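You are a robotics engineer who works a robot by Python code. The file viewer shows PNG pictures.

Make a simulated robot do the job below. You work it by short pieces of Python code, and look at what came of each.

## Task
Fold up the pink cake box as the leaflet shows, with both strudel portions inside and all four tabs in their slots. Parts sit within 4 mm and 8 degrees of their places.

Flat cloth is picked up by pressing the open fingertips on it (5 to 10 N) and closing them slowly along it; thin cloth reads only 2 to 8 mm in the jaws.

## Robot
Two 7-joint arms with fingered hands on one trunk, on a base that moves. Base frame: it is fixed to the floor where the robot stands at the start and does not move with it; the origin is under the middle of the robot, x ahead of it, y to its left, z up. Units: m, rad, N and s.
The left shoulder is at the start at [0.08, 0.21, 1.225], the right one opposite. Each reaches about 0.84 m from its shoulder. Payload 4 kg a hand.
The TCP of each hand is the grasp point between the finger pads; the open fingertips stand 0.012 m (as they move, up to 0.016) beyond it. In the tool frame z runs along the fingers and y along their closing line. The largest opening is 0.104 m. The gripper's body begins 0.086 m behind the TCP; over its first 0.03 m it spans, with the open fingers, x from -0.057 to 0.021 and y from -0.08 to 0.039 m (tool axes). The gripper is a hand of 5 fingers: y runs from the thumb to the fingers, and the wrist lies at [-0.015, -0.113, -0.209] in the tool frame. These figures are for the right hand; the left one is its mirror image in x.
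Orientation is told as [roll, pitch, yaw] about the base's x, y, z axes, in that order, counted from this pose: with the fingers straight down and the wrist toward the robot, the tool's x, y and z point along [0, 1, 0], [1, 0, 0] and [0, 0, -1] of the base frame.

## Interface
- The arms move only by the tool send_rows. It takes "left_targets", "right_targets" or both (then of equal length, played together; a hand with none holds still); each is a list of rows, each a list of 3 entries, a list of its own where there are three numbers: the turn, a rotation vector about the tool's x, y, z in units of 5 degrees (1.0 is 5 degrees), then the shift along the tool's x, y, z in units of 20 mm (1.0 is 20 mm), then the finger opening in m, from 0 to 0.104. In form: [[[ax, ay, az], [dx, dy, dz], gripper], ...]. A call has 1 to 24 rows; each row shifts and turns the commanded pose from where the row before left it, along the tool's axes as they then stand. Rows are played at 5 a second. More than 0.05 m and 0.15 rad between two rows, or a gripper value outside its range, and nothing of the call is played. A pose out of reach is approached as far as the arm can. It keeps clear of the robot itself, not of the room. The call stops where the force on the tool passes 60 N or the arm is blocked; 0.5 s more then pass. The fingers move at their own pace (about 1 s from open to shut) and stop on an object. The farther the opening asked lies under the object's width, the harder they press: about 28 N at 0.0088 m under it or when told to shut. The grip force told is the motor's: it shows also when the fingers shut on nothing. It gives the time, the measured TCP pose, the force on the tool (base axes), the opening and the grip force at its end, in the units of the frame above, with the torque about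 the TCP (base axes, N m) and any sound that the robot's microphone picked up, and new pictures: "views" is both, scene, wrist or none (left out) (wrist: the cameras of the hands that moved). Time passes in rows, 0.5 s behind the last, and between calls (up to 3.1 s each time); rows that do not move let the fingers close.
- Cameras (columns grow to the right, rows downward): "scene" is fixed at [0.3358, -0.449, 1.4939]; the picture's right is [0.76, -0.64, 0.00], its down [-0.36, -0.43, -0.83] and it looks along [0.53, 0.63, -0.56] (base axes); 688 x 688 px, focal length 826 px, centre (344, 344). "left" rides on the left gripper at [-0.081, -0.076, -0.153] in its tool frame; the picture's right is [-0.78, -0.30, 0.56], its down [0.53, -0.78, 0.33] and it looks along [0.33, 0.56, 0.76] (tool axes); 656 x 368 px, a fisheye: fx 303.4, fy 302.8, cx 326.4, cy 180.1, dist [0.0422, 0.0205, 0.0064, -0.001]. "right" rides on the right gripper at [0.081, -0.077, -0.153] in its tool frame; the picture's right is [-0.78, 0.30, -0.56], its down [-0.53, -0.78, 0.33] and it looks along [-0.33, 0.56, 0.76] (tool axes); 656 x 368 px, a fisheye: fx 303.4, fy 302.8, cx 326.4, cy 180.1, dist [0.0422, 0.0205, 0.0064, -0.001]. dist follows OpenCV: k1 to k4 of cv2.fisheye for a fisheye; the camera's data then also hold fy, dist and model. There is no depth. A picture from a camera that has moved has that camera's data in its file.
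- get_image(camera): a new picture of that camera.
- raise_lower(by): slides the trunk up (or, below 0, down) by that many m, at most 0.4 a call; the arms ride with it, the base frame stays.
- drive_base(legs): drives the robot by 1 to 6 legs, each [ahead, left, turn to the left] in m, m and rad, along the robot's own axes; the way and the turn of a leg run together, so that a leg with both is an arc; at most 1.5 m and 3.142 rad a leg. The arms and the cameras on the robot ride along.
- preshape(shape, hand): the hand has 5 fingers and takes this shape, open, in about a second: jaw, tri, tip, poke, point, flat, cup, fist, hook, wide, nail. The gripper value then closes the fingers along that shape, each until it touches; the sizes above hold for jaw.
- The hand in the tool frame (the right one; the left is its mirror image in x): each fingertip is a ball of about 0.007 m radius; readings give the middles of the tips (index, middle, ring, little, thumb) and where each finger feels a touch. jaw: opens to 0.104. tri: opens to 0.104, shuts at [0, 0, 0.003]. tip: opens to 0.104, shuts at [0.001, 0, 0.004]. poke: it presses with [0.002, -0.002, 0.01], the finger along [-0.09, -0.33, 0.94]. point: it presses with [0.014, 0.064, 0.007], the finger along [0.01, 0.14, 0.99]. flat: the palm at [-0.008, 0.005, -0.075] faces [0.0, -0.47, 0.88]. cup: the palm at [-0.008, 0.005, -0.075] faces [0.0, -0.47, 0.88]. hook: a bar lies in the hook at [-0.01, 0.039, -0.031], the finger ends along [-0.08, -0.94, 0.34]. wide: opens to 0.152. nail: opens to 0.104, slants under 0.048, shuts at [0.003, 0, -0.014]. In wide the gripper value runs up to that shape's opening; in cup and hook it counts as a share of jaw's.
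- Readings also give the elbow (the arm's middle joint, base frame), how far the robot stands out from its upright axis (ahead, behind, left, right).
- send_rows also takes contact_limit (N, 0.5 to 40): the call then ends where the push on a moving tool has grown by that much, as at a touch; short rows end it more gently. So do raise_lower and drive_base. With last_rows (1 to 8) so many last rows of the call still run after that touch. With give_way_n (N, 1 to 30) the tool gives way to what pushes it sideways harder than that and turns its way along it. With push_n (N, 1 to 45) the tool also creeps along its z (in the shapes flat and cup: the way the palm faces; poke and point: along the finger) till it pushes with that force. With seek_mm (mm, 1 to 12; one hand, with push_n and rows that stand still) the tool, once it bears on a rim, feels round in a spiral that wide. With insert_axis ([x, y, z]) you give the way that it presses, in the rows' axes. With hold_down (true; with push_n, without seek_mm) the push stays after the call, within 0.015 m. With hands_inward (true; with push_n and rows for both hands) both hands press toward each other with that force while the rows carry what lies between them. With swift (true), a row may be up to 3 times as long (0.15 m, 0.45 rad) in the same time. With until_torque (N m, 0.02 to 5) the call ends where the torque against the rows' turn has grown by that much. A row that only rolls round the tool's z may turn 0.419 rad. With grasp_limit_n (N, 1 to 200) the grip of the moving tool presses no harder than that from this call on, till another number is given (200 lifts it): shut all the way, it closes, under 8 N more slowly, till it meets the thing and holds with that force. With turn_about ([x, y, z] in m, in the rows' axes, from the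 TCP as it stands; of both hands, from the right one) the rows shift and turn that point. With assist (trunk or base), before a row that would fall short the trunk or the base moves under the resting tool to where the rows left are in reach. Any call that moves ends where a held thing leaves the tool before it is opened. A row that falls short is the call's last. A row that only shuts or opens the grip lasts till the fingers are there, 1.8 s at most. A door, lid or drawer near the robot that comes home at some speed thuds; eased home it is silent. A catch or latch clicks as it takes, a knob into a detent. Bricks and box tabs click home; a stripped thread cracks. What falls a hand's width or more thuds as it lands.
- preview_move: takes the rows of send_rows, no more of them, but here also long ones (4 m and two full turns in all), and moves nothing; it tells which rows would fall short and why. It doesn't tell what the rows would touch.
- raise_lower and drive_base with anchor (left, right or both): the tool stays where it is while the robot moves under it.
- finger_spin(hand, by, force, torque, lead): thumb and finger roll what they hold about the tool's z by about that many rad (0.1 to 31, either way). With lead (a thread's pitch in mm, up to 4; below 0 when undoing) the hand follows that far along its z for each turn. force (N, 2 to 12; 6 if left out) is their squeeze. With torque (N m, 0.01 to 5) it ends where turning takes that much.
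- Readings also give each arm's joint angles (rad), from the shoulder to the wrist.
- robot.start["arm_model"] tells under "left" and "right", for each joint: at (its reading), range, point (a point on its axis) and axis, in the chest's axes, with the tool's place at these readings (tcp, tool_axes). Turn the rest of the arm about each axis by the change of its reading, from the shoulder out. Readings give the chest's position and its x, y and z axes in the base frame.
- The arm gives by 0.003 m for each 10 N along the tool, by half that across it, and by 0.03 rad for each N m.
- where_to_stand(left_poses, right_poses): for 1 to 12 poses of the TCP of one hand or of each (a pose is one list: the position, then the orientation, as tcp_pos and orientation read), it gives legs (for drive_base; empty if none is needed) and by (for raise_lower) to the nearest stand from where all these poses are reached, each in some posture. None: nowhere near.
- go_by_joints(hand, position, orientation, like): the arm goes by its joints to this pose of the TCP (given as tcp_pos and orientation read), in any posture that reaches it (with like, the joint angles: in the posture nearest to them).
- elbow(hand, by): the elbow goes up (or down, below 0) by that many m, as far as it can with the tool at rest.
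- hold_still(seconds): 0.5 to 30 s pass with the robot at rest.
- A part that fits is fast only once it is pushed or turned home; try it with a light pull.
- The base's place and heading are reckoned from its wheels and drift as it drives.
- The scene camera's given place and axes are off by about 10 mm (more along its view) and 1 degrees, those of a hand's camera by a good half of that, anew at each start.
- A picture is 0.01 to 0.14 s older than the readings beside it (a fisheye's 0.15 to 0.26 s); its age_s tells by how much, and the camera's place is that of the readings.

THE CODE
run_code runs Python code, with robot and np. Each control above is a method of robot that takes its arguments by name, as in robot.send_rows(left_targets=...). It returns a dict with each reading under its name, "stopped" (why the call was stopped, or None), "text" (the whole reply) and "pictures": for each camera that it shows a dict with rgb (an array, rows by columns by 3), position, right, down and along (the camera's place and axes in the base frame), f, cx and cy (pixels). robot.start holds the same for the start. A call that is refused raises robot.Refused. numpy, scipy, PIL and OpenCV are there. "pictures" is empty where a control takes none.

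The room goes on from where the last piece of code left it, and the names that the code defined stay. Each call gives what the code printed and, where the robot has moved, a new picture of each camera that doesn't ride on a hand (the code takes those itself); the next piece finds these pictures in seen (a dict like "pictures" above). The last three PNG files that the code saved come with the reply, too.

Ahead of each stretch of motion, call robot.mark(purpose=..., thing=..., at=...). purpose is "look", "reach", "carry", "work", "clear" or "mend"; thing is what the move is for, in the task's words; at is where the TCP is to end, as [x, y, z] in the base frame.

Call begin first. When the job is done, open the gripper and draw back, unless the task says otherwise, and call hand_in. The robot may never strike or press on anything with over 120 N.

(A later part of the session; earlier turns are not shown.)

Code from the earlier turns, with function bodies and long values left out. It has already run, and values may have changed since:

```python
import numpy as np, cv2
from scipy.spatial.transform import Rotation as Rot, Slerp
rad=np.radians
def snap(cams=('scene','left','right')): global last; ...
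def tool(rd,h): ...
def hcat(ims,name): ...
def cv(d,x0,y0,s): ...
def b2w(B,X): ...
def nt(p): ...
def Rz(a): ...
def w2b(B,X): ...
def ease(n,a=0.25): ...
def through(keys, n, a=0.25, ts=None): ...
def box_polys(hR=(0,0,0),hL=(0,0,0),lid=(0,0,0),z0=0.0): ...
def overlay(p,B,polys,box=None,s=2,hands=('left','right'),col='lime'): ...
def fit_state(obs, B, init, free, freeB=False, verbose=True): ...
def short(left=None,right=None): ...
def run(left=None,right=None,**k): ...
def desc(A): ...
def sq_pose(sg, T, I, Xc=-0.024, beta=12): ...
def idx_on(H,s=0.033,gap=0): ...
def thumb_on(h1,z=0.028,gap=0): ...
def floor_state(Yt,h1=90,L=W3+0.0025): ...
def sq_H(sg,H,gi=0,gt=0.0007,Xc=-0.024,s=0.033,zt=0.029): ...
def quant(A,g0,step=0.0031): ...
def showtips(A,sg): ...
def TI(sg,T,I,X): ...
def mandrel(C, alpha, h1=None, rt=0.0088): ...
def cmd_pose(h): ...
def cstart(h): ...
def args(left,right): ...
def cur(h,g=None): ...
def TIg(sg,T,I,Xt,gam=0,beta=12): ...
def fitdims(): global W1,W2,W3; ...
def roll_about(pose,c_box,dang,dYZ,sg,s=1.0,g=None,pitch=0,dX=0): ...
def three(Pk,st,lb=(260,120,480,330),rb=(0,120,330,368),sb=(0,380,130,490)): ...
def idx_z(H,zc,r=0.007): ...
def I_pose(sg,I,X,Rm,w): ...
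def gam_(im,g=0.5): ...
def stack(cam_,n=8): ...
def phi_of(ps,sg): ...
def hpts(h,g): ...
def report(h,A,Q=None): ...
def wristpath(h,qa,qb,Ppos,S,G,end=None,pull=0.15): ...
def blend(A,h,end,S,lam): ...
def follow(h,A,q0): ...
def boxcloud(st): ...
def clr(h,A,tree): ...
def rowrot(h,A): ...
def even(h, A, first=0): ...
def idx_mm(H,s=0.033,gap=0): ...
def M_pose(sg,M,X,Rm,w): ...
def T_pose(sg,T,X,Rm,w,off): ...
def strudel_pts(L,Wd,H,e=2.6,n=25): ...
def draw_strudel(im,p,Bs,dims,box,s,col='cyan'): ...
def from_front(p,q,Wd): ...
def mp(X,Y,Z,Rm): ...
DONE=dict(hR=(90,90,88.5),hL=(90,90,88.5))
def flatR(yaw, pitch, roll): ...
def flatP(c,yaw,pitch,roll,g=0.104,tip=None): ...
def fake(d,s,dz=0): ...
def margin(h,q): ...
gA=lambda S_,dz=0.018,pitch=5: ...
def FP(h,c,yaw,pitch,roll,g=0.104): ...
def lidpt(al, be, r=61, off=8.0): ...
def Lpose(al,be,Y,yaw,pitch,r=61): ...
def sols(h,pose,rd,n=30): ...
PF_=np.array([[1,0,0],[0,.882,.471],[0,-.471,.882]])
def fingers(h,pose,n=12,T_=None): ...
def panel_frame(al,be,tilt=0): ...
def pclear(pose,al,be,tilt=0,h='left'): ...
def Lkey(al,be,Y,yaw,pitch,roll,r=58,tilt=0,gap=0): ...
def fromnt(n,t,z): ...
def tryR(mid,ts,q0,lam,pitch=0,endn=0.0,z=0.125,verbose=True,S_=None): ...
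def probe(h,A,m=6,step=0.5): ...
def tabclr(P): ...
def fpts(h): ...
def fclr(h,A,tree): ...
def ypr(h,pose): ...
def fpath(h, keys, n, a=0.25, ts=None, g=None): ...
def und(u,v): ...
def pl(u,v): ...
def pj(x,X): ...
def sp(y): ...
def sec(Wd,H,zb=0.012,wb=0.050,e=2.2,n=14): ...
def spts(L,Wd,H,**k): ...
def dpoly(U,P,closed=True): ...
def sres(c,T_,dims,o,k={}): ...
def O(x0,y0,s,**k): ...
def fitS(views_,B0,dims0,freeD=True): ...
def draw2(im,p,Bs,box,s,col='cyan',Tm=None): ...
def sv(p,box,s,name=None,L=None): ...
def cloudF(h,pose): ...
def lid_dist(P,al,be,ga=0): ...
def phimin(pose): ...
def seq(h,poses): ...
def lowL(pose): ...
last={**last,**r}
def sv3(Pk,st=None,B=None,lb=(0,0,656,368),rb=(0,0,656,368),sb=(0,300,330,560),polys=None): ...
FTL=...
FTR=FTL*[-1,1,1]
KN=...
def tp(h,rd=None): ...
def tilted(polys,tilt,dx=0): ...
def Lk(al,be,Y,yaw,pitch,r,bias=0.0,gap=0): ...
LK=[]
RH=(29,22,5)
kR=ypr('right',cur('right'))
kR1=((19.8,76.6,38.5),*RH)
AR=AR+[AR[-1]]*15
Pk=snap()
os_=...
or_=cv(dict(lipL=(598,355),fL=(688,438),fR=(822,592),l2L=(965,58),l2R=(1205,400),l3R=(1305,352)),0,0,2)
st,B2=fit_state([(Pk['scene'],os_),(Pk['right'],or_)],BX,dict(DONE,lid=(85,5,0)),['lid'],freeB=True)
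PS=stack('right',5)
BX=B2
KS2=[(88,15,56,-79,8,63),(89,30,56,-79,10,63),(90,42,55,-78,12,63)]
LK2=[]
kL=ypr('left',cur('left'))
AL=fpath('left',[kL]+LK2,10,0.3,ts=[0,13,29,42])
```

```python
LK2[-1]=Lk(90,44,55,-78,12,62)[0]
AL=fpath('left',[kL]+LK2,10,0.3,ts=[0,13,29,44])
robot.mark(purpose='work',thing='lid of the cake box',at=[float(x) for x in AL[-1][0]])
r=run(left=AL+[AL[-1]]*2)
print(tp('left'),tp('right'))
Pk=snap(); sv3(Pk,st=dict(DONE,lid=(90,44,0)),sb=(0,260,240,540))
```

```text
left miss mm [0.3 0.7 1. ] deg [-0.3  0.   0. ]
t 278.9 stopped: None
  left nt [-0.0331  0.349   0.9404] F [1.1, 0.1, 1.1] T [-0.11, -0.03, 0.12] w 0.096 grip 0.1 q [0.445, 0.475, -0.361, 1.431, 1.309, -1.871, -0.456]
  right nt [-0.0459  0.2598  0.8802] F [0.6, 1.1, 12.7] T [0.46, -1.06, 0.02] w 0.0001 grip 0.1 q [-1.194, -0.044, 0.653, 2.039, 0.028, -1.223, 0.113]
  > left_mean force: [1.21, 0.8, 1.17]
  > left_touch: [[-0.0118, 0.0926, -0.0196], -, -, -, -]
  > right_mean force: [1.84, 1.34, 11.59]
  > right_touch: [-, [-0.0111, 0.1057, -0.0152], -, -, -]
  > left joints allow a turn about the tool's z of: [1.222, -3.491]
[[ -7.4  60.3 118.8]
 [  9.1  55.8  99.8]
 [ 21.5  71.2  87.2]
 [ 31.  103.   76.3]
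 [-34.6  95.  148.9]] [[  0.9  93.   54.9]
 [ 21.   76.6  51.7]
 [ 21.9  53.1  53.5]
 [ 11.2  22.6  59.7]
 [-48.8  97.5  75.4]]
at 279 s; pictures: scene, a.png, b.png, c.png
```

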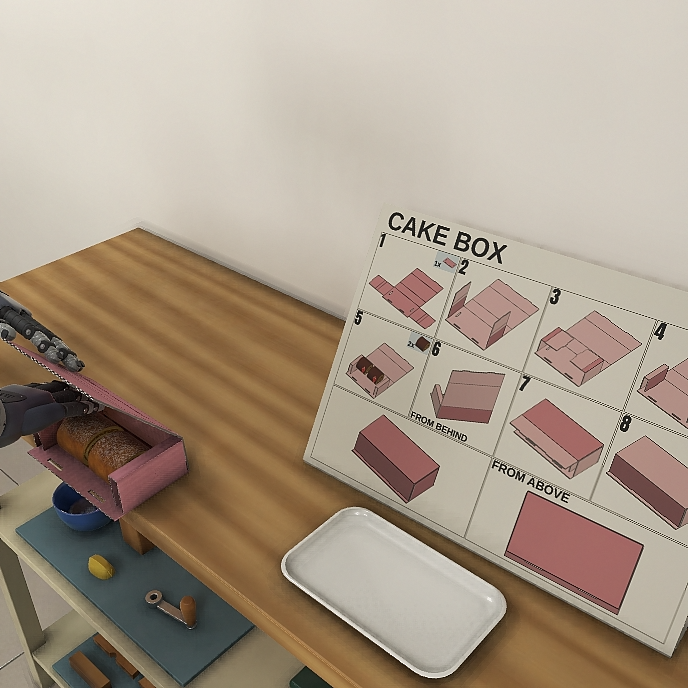

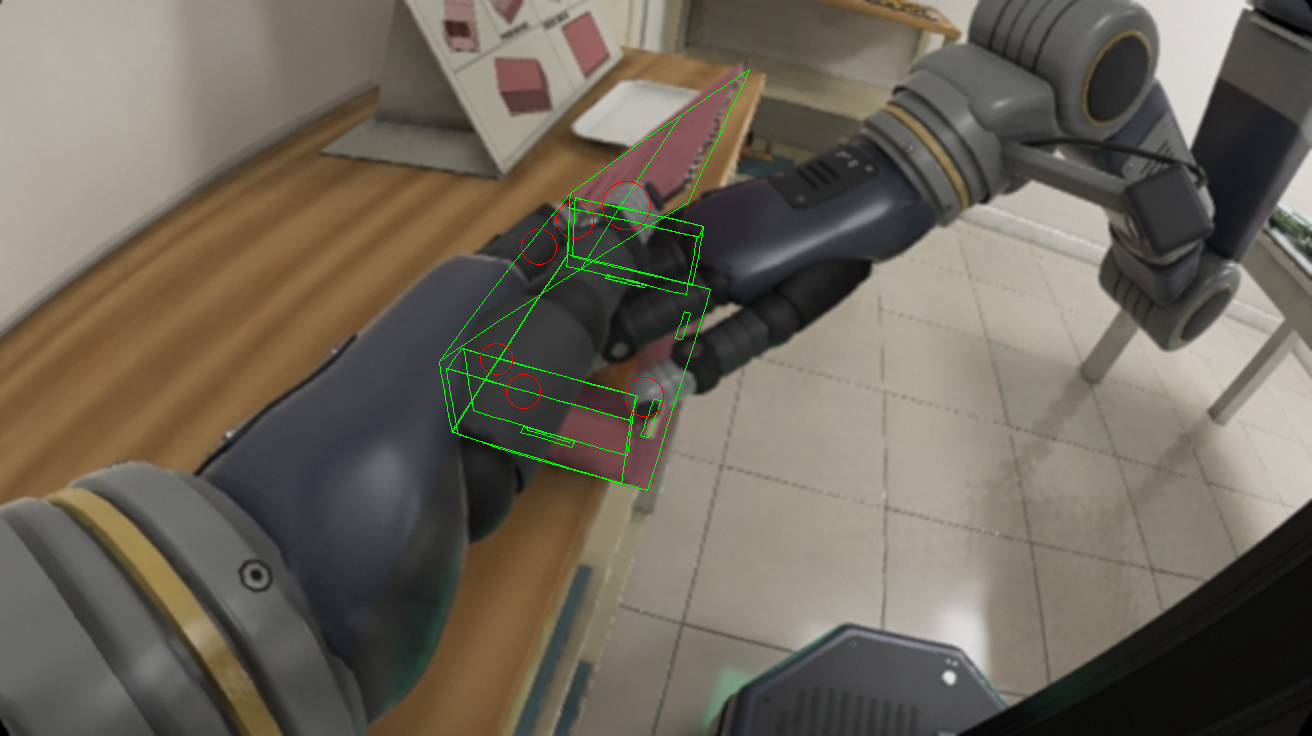

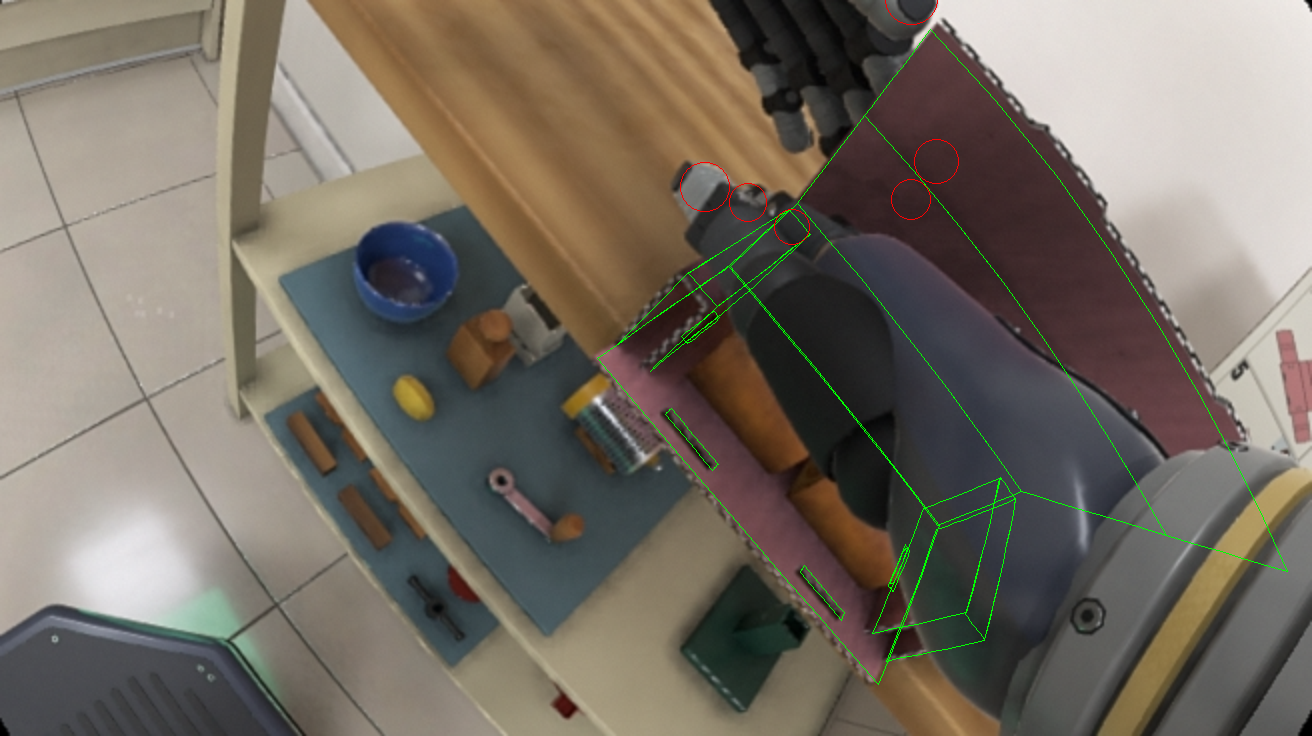

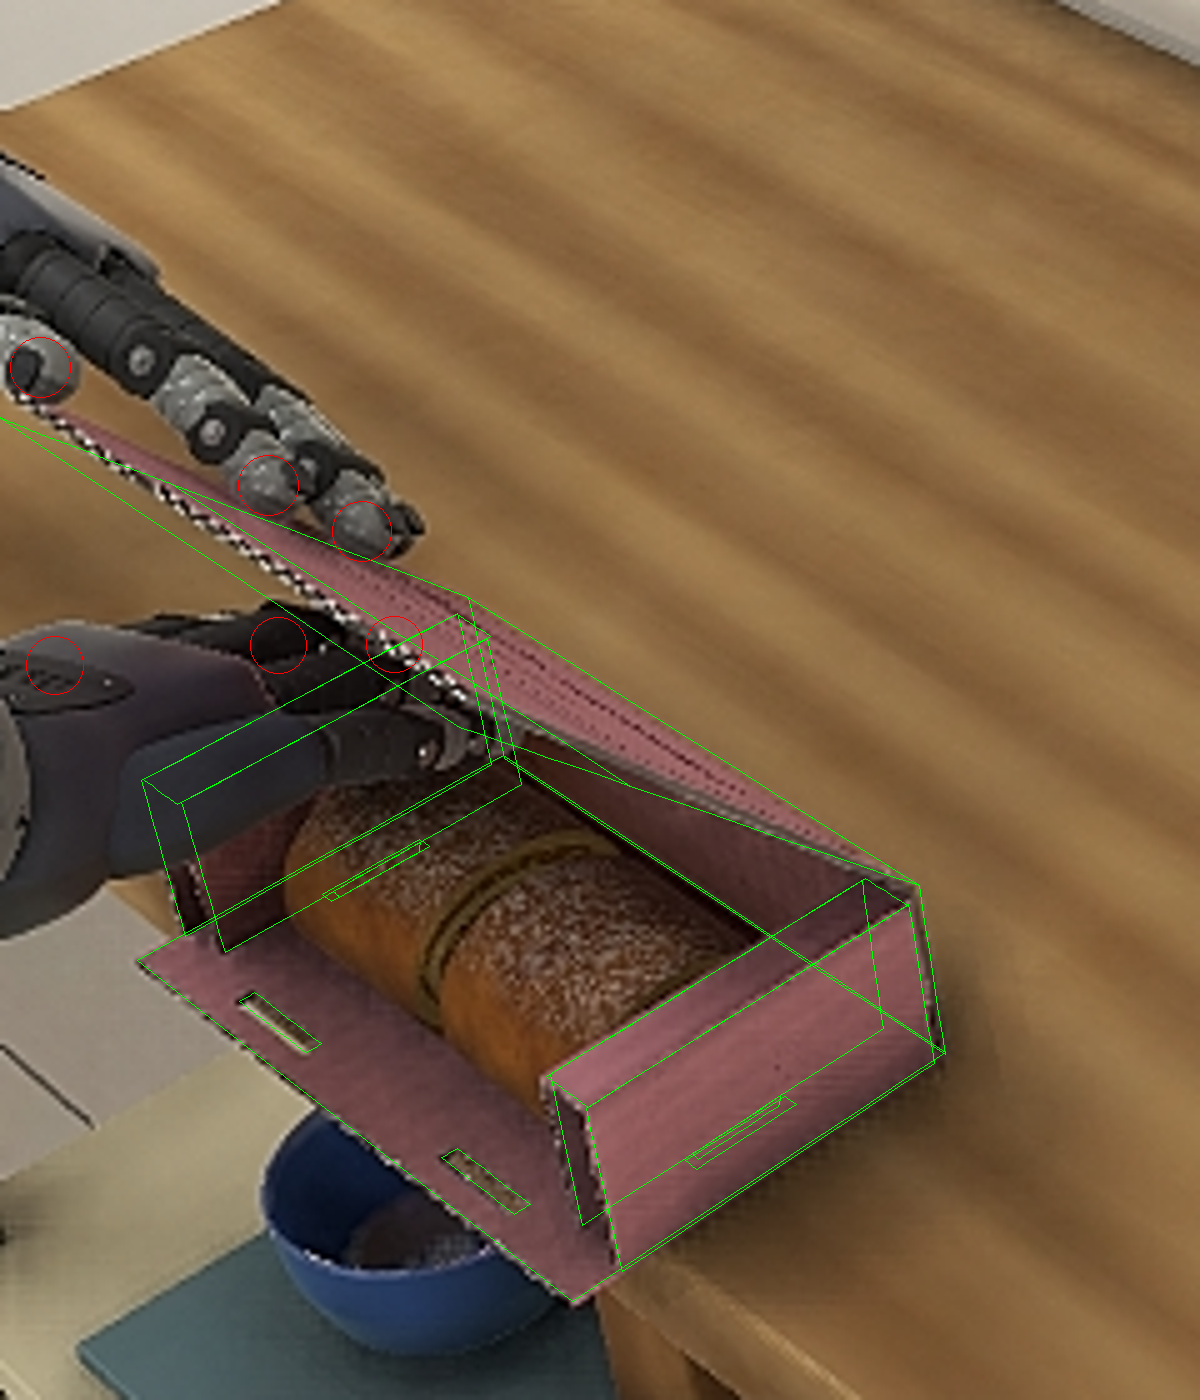

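```python
for a in [(90,49,52,-78,17,-48,58),(90,49,52,-80,17,-50,58),(90,65,50,-78,18,-34,56),(90,80,48,-77,18,-20,55),(90,90,46,-77,18,-12,55)]:
    P_,c,d=Lkey(*a[:6],r=a[6]); print(a,c.round(1),d.round(1))
for yaw in (15,25,35,47):
    ps=[FP('right',(10,72,57),29,22,3),FP('right',(-60,55,60),(29+yaw)/2+5,20,0),FP('right',(-112,40,62),yaw+8,15,0),FP('right',(-100,40,100),yaw+5,15,0),FP('right',(-82,45,56),yaw,12,0),FP('right',(-76,45,25),yaw,-5,0),FP('right',(-53,45,15),yaw,-20,0)]
    print(yaw,seq('right',ps))
```

```text
(90, 49, 52, -78, 17, -48, 58) [ 8.5 52.  93.5] [ 5.3  1.8 -0.  10.9 15.8]
(90, 49, 52, -80, 17, -50, 58) [ 8.7 52.  93.8] [ 6.5  2.2  0.  10.3 18.9]
(90, 65, 50, -78, 18, -34, 56) [-1. 50. 80.] [ 6.3  1.2 -0.   9.5 21.9]
(90, 80, 48, -77, 18, -20, 55) [-6.7 48.  66.1] [ 6.9  0.7 -0.   7.7 26. ]
(90, 90, 46, -77, 18, -12, 55) [-9. 46. 57.] [ 8.5  1.  -0.   5.7 30.3]
15 every row is in reach
25 every row is in reach
35 every row is in reach
47 every row is in reach
at 279 s; pictures: scene
```

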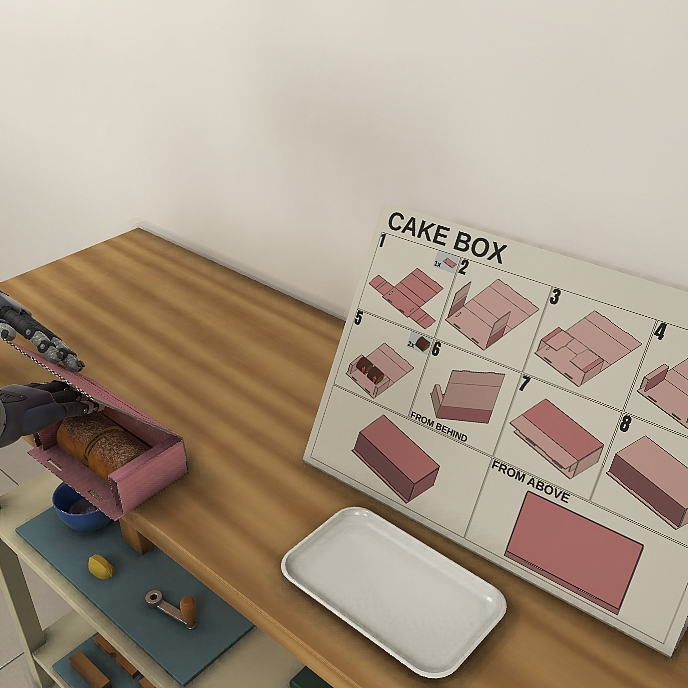

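```python
c=Lkey(90,51,52,-78,17,-46,r=57)[1]; kL=ypr('left',cur('left')); kL1=(c,-78,17,-46); print(kL,kL1)
AL=fpath('left',[kL,kL1],4,0.3); AL+= [AL[-1]]*6
kR=ypr('right',cur('right')); print(kR)
AR=fpath('right',[kR,((20.5,76.6,51),29,22,5)],5,0.2); AR=[cur('right')]*3+AR+[AR[-1]]*2
r=run(AL,AR)
print(tp('left'),tp('right'))
Pk=snap(); sv3(Pk,st=dict(DONE,lid=(90,48,0)),sb=(0,260,240,540))
```

```text
(array([ 8.80011351, 54.97126582, 98.19782772]), np.float64(-78.01676230368724), np.float64(11.710519716512472), np.float64(-46.14493377080788)) (array([ 7.6210724 , 52.        , 91.42986799]), -78, 17, -46)
(array([20.09859684, 75.18492429, 38.90437025]), np.float64(27.374410723297864), np.float64(20.624691661602764), np.float64(4.736033336097349))
  left miss mm [ 0.7 -0.4  1.6] deg [ 0.2 -0.3  0.2]
  right miss mm [-0.1  0.6  6. ] deg [-0.7  1.3  0.1]
t 281.4 stopped: None
  left nt [-0.0342  0.3462  0.942 ] F [1.6, -1.0, 2.8] T [-0.19, -0.14, 0.15] w 0.0 grip 0.1 q [0.429, 0.497, -0.387, 1.473, 1.248, -1.885, -0.38]
  right nt [-0.0454  0.2567  0.8894] F [-0.7, 0.5, 4.2] T [0.24, -0.47, 0.04] w 0.0001 grip 0.0 q [-1.159, 0.035, 0.679, 2.044, 0.058, -1.344, 0.017]
  > left_mean force: [1.69, -0.01, 2.05]
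  > left_touch: [[-0.0122, 0.0929, -0.0196], [0.0111, 0.1027, -0.0133], -, -, -]
  > right_mean force: [-0.13, 0.95, 4.96]
  > right_touch: [-, [-0.0113, 0.1023, -0.0108], [-0.034, 0.09, -0.0403], -, -]
  > left joints allow a turn about the tool's z of: [1.396, -3.316]
  > right joints allow a turn about the tool's z of: [3.665, -1.396]
[[ -8.7  55.1 111.4]
 [  9.1  52.6  92.3]
 [ 20.6  68.9  81.3]
 [ 29.9 100.9  73.9]
 [-34.8  86.  146.2]] [[  1.6  92.8  59.6]
 [ 17.5  75.7  51.1]
 [ 22.   53.8  55.6]
 [ 14.1  22.7  64.9]
 [-47.2  96.2  82.3]]
at 281 s; pictures: scene, a.png, b.png, c.png
```

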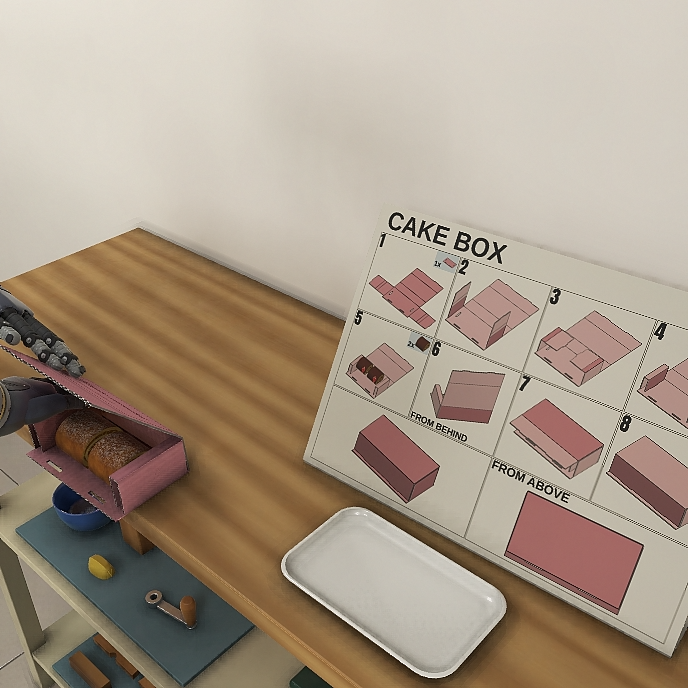

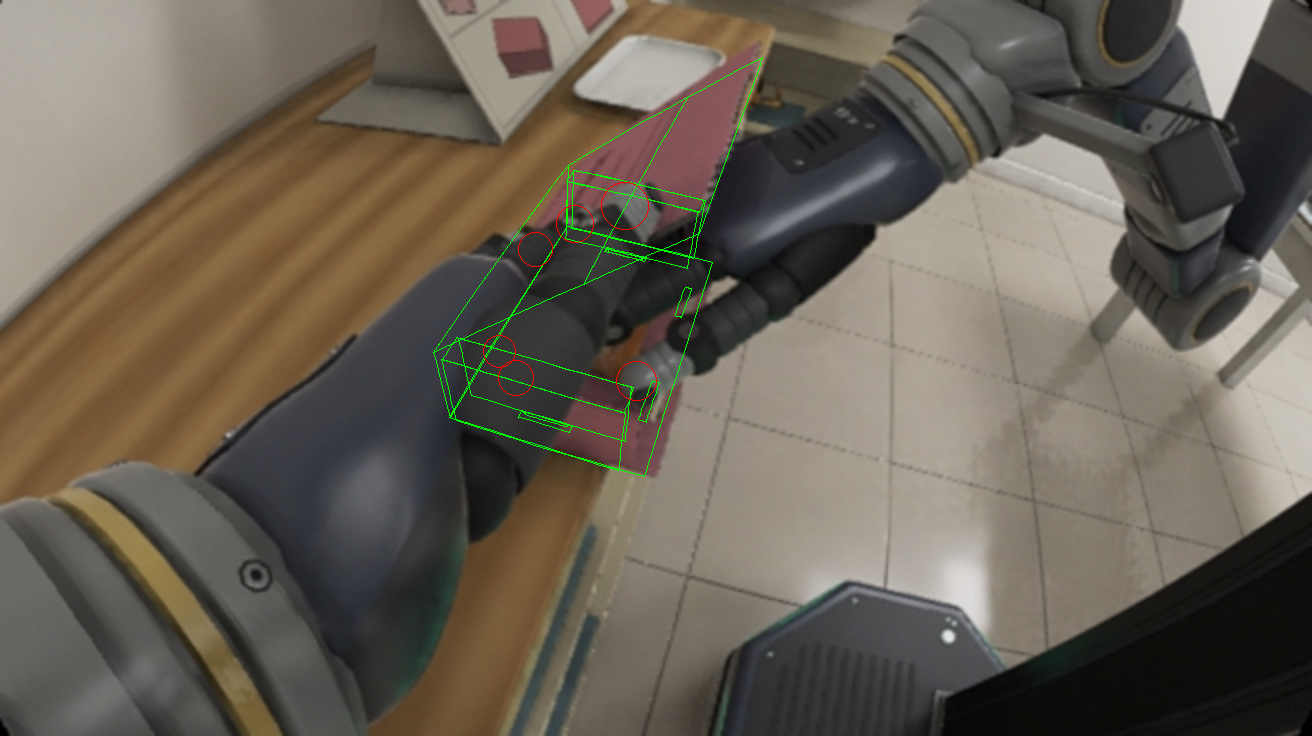

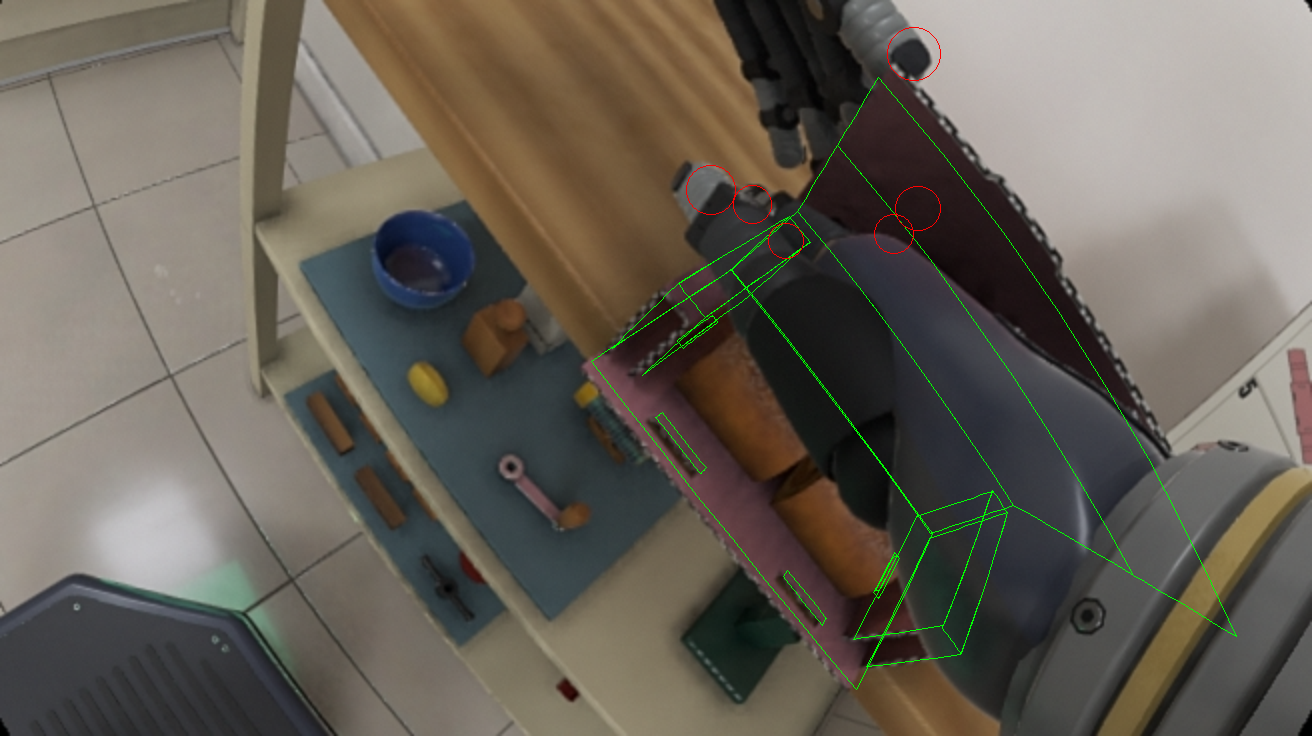

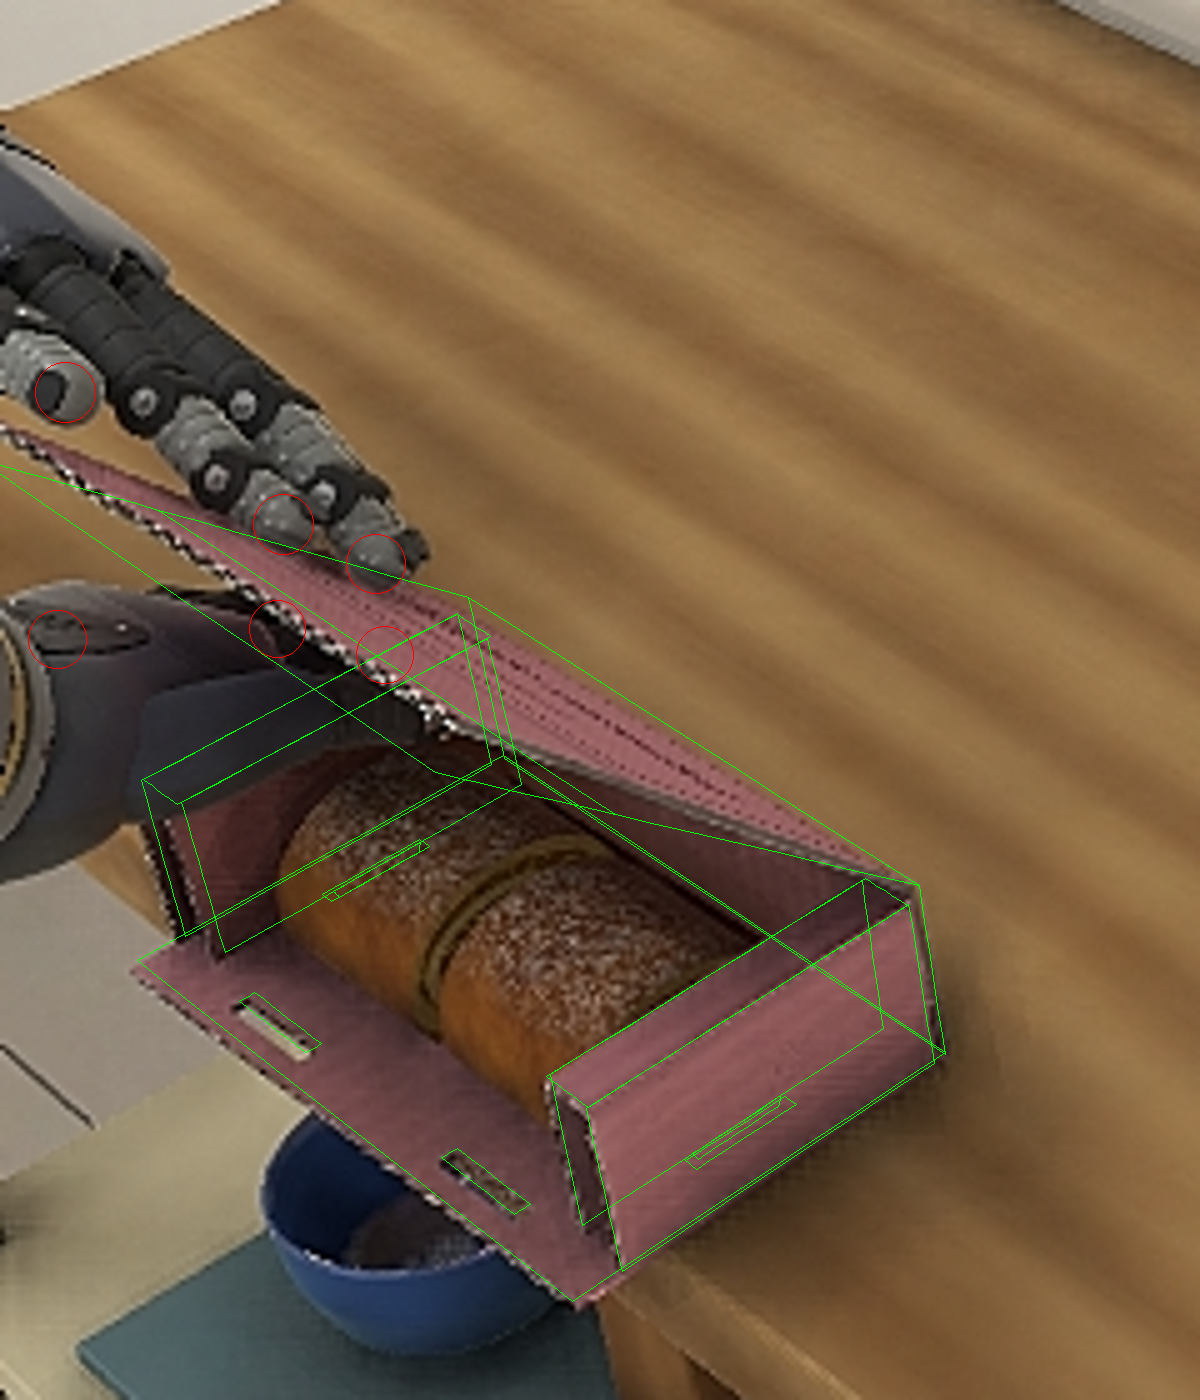

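```python
def roll_f(pose,c_mm,ang,d_mm=(0,0,0)):
    p,Rm,g=pose; f=Rm@PF_[1]; Q=Rot.from_rotvec(f*rad(ang)).as_matrix(); c=b2w(BX,np.array(c_mm)/1000)
    return (c+Q@(p-c)+Rz(BX[3])@(np.array(d_mm)/1000),Q@Rm,g)
c0=cur('right'); e_=roll_f(c0,(22,53.8,52),17,(0,0,2.5)); print(ypr('right',c0),ypr('right',e_))
robot.mark(purpose='clear',thing='left wall of the cake box',at=[float(x) for x in FP('right',(-115,35,65),33,15,0)[0]])
AR=through([c0,e_],4,0.3)
r=run(right=AR+[AR[-1]]*2)
print(tp('left'),tp('right'))
Pk=snap(); sv3(Pk,st=dict(DONE,lid=(90,46,0)),sb=(0,260,240,540))
```

```text
(array([20.75474771, 76.6599808 , 50.84949162]), np.float64(29.229860923348415), np.float64(23.470515989010504), np.float64(5.294013957228681)) (array([23.65934221, 76.26537143, 58.74343201]), np.float64(29.229860923348394), np.float64(23.47051598901049), np.float64(22.292016339861764))
  right miss mm [-1.7 -0.2 -0.7] deg [-0.6  1.1 -0.3]
t 283.1 stopped: None
  left nt [-0.0337  0.3465  0.9419] F [2.7, 0.4, 2.8] T [-0.17, -0.22, 0.22] w 0.0962 grip 0.1 q [0.431, 0.496, -0.387, 1.477, 1.248, -1.883, -0.379]
  right nt [-0.0512  0.2729  0.9002] F [-2.9, 0.0, -1.7] T [-0.01, 0.05, 0.01] w 0.0001 grip 0.1 q [-1.112, 0.056, 0.724, 2.037, 0.232, -1.375, 0.18]
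  > left_mean force: [2.1, 0.34, 2.22]
  > left_touch: [-, [0.0114, 0.1042, -0.0143], -, -, -]
  > right_mean force: [-2.12, -0.22, -0.72]
  > right_touch: [-, [-0.0102, 0.079, -0.0568], [-0.033, 0.0917, -0.0435], -, -]
  > right joints allow a turn about the tool's z of: [3.665, -3.665]
[[ -7.4  54.8 112.4]
 [  9.5  53.   92.6]
 [ 21.2  69.3  81.4]
 [ 30.5 101.3  74. ]
 [-34.2  86.3 146.2]] [[  6.1  91.3  67.3]
 [ 20.   76.2  54.7]
 [ 22.   51.2  53.4]
 [  9.2  21.   55.2]
 [-38.2  94.4  98. ]]
at 283 s; pictures: scene, a.png, b.png, c.png
```

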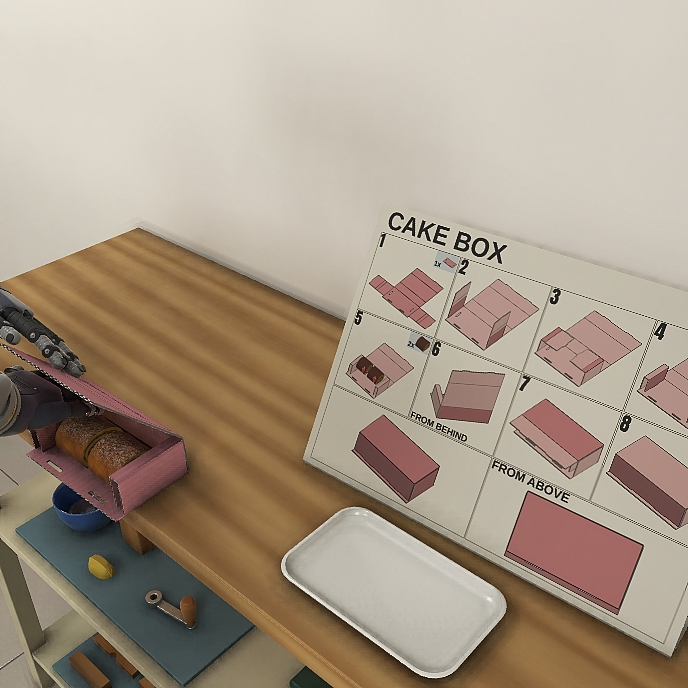

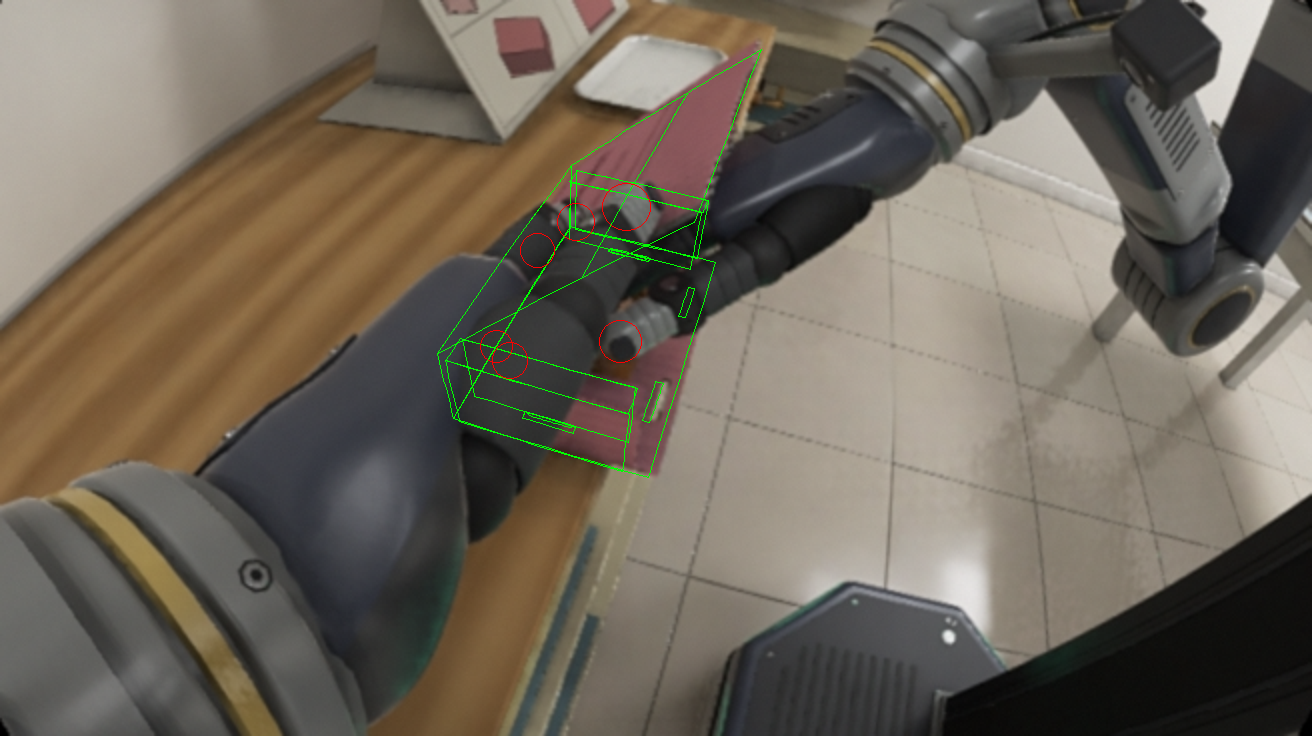

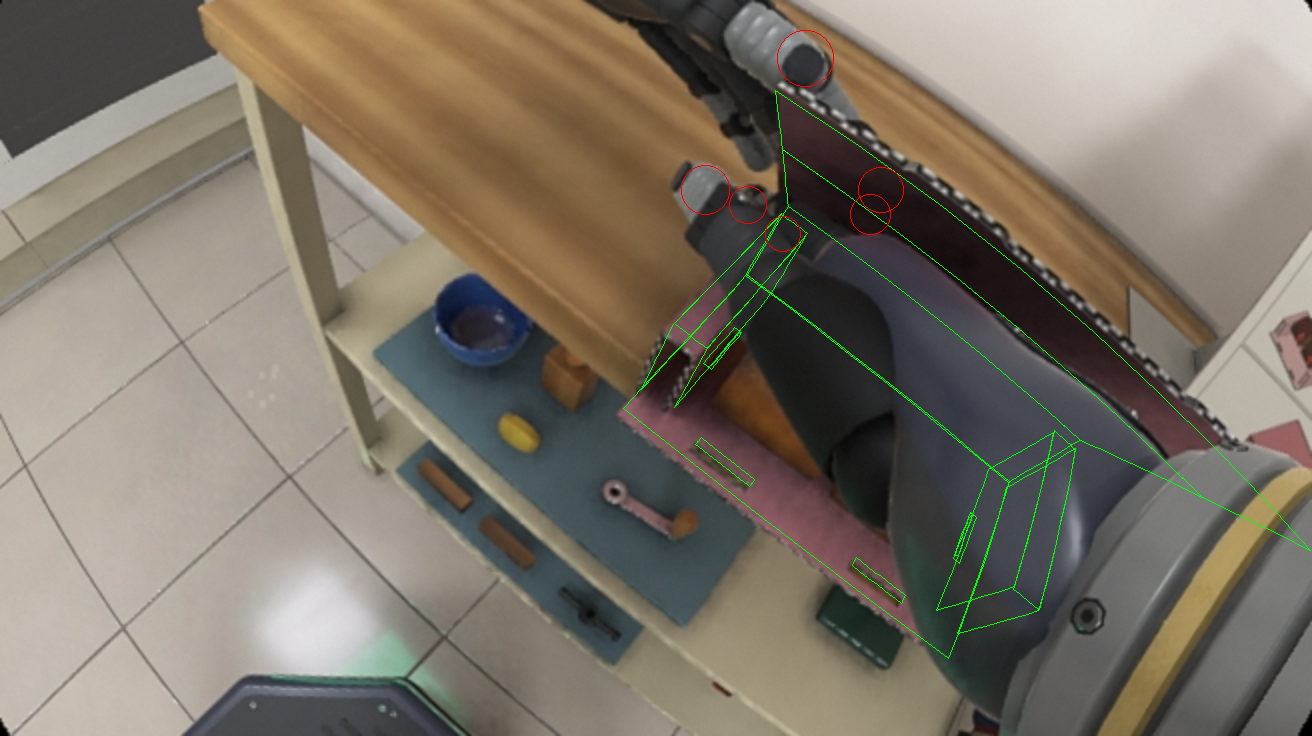

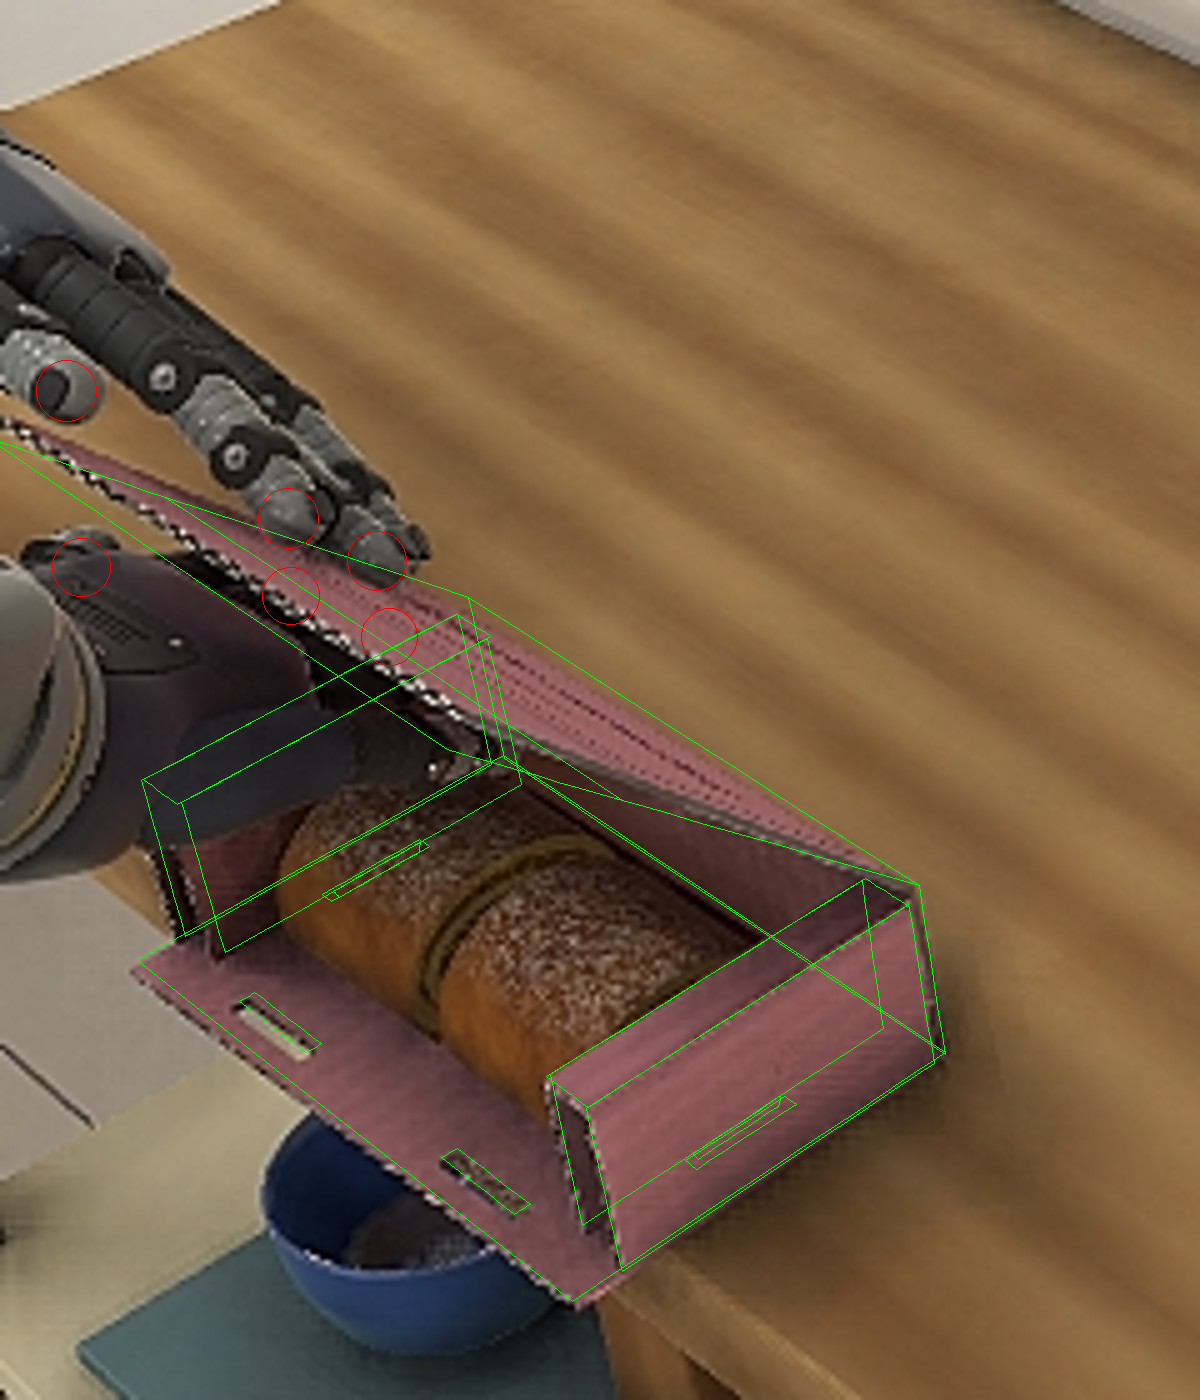

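```python
os_=cv(dict(lipL=(133,970),lipR=(580,1308),fL=(275,1033),fR=(490,1188),l0R=(940,1050),l1R=(912,884),l3R=(457,724)),0,260,5)
or_=cv(dict(lipL=(619,412),fL=(720,466),fR=(874,585),l3L=(780,86)),0,0,2)
ol_=cv(dict(lipL=(657,472),l3R=(760,41),fL=(660,402)),0,0,2)
st,B2=fit_state([(Pk['scene'],os_),(Pk['right'],or_),(Pk['left'],ol_)],BX,dict(DONE,lid=(90,44,0)),['lid'],freeB=True)
print(w2b(BX,B2[:3])*1000,np.degrees(B2[3]-BX[3]))
BX=B2; XE=-(nt(BX[:3])[0]+0.002)*1000; print(XE); print(tp('left'),tp('right'))
# arched fingers
def fingers(h,pose,n=12,T_=None):
    T_=(FTL if h=='left' else FTR) if T_ is None else T_; K=KN*([1,1,1] if h=='left' else [-1,1,1]); s=np.linspace(0,1,n)
    arch=np.interp(s,[0,0.2,0.5,1],[0,0.004,0.006,0])[None,:,None]*np.array([1,1,1,1,0])[:,None,None]*(-PF_[2])
    P=T_[:,None]*(1-s[None,:,None])+K[:,None]*s[None,:,None]+arch; rad_=np.interp(s,[0,0.2,0.5,1],[6.3,7.5,9,10])
    return w2b(BX,P@pose[1].T+pose[0])*1000,rad_
def rclear(pose,al,be,ga=0,h='right'):
    P,rr=fingers(h,pose,16); d=(lid_dist(P.reshape(-1,3),al,be,ga).reshape(5,-1)-rr).min(1); Pc,rc=cloudF(h,pose); return np.r_[d,(lid_dist(Pc[20:],al,be,ga)-rc[20:]).min()]
print(rclear(tool(last,'right'),*st['lid'][:2]).round(1),rclear(tool(last,'left'),*st['lid'][:2],h='left').round(1))
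print(ypr('left',cur('left')),ypr('right',cur('right')))
```

```text
{'lid': [91.4, 41.2, 4.6]} sd [ 1.1  7.6 20. ] rms 0.83 B [0.0317 0.2165 0.8614] 1.99
[-1.19041419 -0.24066925  0.        ] 1.031279602861659
-33.72957211981653
[[ -5.2  55.1 112.4]
 [ 11.7  53.   92.6]
 [ 23.7  69.1  81.4]
 [ 33.6 101.   74. ]
 [-31.5  87.1 146.2]] [[  8.9  91.4  67.3]
 [ 22.5  76.1  54.7]
 [ 24.1  51.   53.4]
 [ 10.8  21.1  55.2]
 [-35.3  95.3  98. ]]
[ 4.4  1.3  4.3 11.6 20.7  9.7] [-1.7 -1.4 -0.2 11.7  3.5 63.2]
(array([10.28428649, 51.99608905, 91.6819632 ]), np.float64(-78.6199150607904), np.float64(17.085016652754327), np.float64(-45.58422823987288)) (array([26.05832215, 75.88815458, 57.99230412]), np.float64(27.973132264291106), np.float64(24.6796654102818), np.float64(22.545943685848933))
at 283 s; pictures: scene
```

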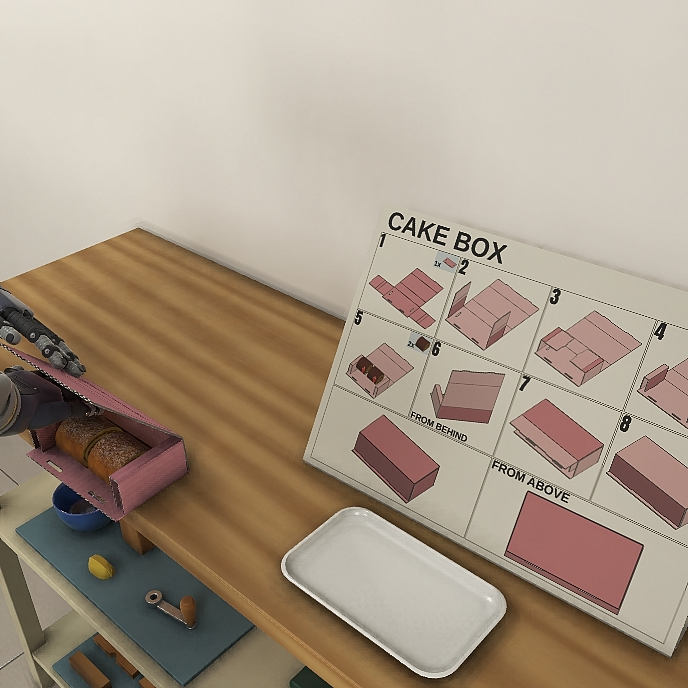

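```python
def ringkey(be,r,Y,yaw,pitch,roll,pre,al=90):
    H,u,m=panel_frame(al,be); c=H+r*u+(7.05-pre)*m; c[1]=Y
    P_=flatP(c,yaw,pitch,roll,tip=FTL[2]); return (ypr('left',P_)[0],yaw,pitch,roll)
kL=ypr('left',cur('left')); kR=ypr('right',cur('right'))
H,u,m=panel_frame(90,44); rp=w2b(BX,cur('left')[0]+cur('left')[1]@FTL[2])*1000; print('ring r',(rp-H)@u,'off',(rp-H)@m)
KL=[kL,ringkey(58,37,68,-79,16,-39,2.5),ringkey(74,35,67,-80,16,-31,3),ringkey(90,33,66,-80,16,-23,4.5)]
AL=fpath('left',KL,11,0.25,ts=[0,14,30,46]); AL=[cur('left')]*3+AL; AL+=[AL[-1]]*5
KR=[kR,((2,72,59),29,23,19),((-60,58,61),29,19,9),((-121,44,65),28,13,0),((-112,44,75),26,12,0),((-76,46,63),24,12,0)]
AR=fpath('right',KR,19,0.18,ts=[0,1.6,4.8,9.2,12.2,17])
bes=np.r_[[44]*3,44+46*np.clip(ease(11,0.25),0,1),[90]*5]
for j in range(19): print(j,round(bes[j]),ypr('right',AR[j])[0].round(),rclear(AR[j],90,bes[j]).round(),rclear(AL[j],90,bes[j],h='left').round())
from scipy.spatial.distance import cdist
print('hands',min((cdist(cloudF('left',a)[0],cloudF('right',b)[0])-cloudF('left',a)[1][:,None]-cloudF('right',b)[1][None]).min() for a,b in zip(AL,AR)))
print(short(AL,AR))
```

```text
ring r 38.961129964184714 off 5.196535025884721
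0 44 [22. 75. 58.] [ 5.  2.  5. 11. 20.  8.] [-2. -3. -2. 11.  4. 63.]
1 44 [13. 74. 59.] [12.  8. 10. 17. 27. 15.] [-2. -3. -2. 11.  4. 63.]
2 44 [-2. 71. 59.] [23. 19. 20. 26. 39. 27.] [-2. -3. -2. 11.  4. 63.]
3 46 [-22.  67.  60.] [36. 31. 31. 36. 53. 41.] [-2. -2. -2. 11.  5. 63.]
4 49 [-43.  62.  60.] [46. 40. 40. 43. 62. 54.] [-1. -2. -2. 10.  8. 64.]
5 54 [-62.  58.  61.] [48. 43. 41. 43. 67. 63.] [ 1. -2. -2.  9. 12. 65.]
6 59 [-80.  53.  62.] [48. 41. 39. 40. 75. 75.] [ 3. -1. -3.  9. 16. 66.]
7 64 [-99.  49.  63.] [50. 39. 37. 39. 85. 89.] [ 5. -1. -3.  8. 20. 68.]
8 70 [-114.   46.   63.] [ 50.  36.  33.  37.  93. 101.] [ 6. -0. -3.  8. 24. 69.]
9 75 [-121.   44.   65.] [ 47.  30.  27.  34.  96. 107.] [ 8.  0. -3.  7. 28. 70.]
10 80 [-120.   44.   68.] [ 40.  20.  18.  29.  92. 107.] [ 9.  0. -3.  6. 31. 71.]
11 85 [-117.   44.   72.] [ 37.  17.  17.  30.  90. 108.] [11.  1. -4.  6. 35. 72.]
12 88 [-112.   44.   75.] [ 37.  21.  22.  34.  88. 110.] [11.  1. -4.  5. 37. 72.]
13 90 [-107.   44.   75.] [ 35.  22.  24.  34.  85. 108.] [12.  1. -5.  5. 38. 72.]
14 90 [-101.   44.   74.] [ 30.  19.  21.  30.  79. 102.] [12.  1. -5.  5. 38. 72.]
15 90 [-93.  45.  71.] [23. 16. 18. 25. 70. 94.] [12.  1. -5.  5. 38. 72.]
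16 90 [-85.  45.  68.] [16. 12. 15. 20. 62. 86.] [12.  1. -5.  5. 38. 72.]
17 90 [-79.  46.  65.] [12.  9. 12. 17. 55. 79.] [12.  1. -5.  5. 38. 72.]
18 90 [-76.  46.  63.] [10.  8. 10. 16. 51. 76.] [12.  1. -5.  5. 38. 72.]
hands 8.686188746036446
(['every row is in reach'], {'left_targets': (np.float64(0.0064), np.float64(0.047)), 'right_targets': (np.float64(0.0212), np.float64(0.065))})
at 283 s; pictures: scene
```

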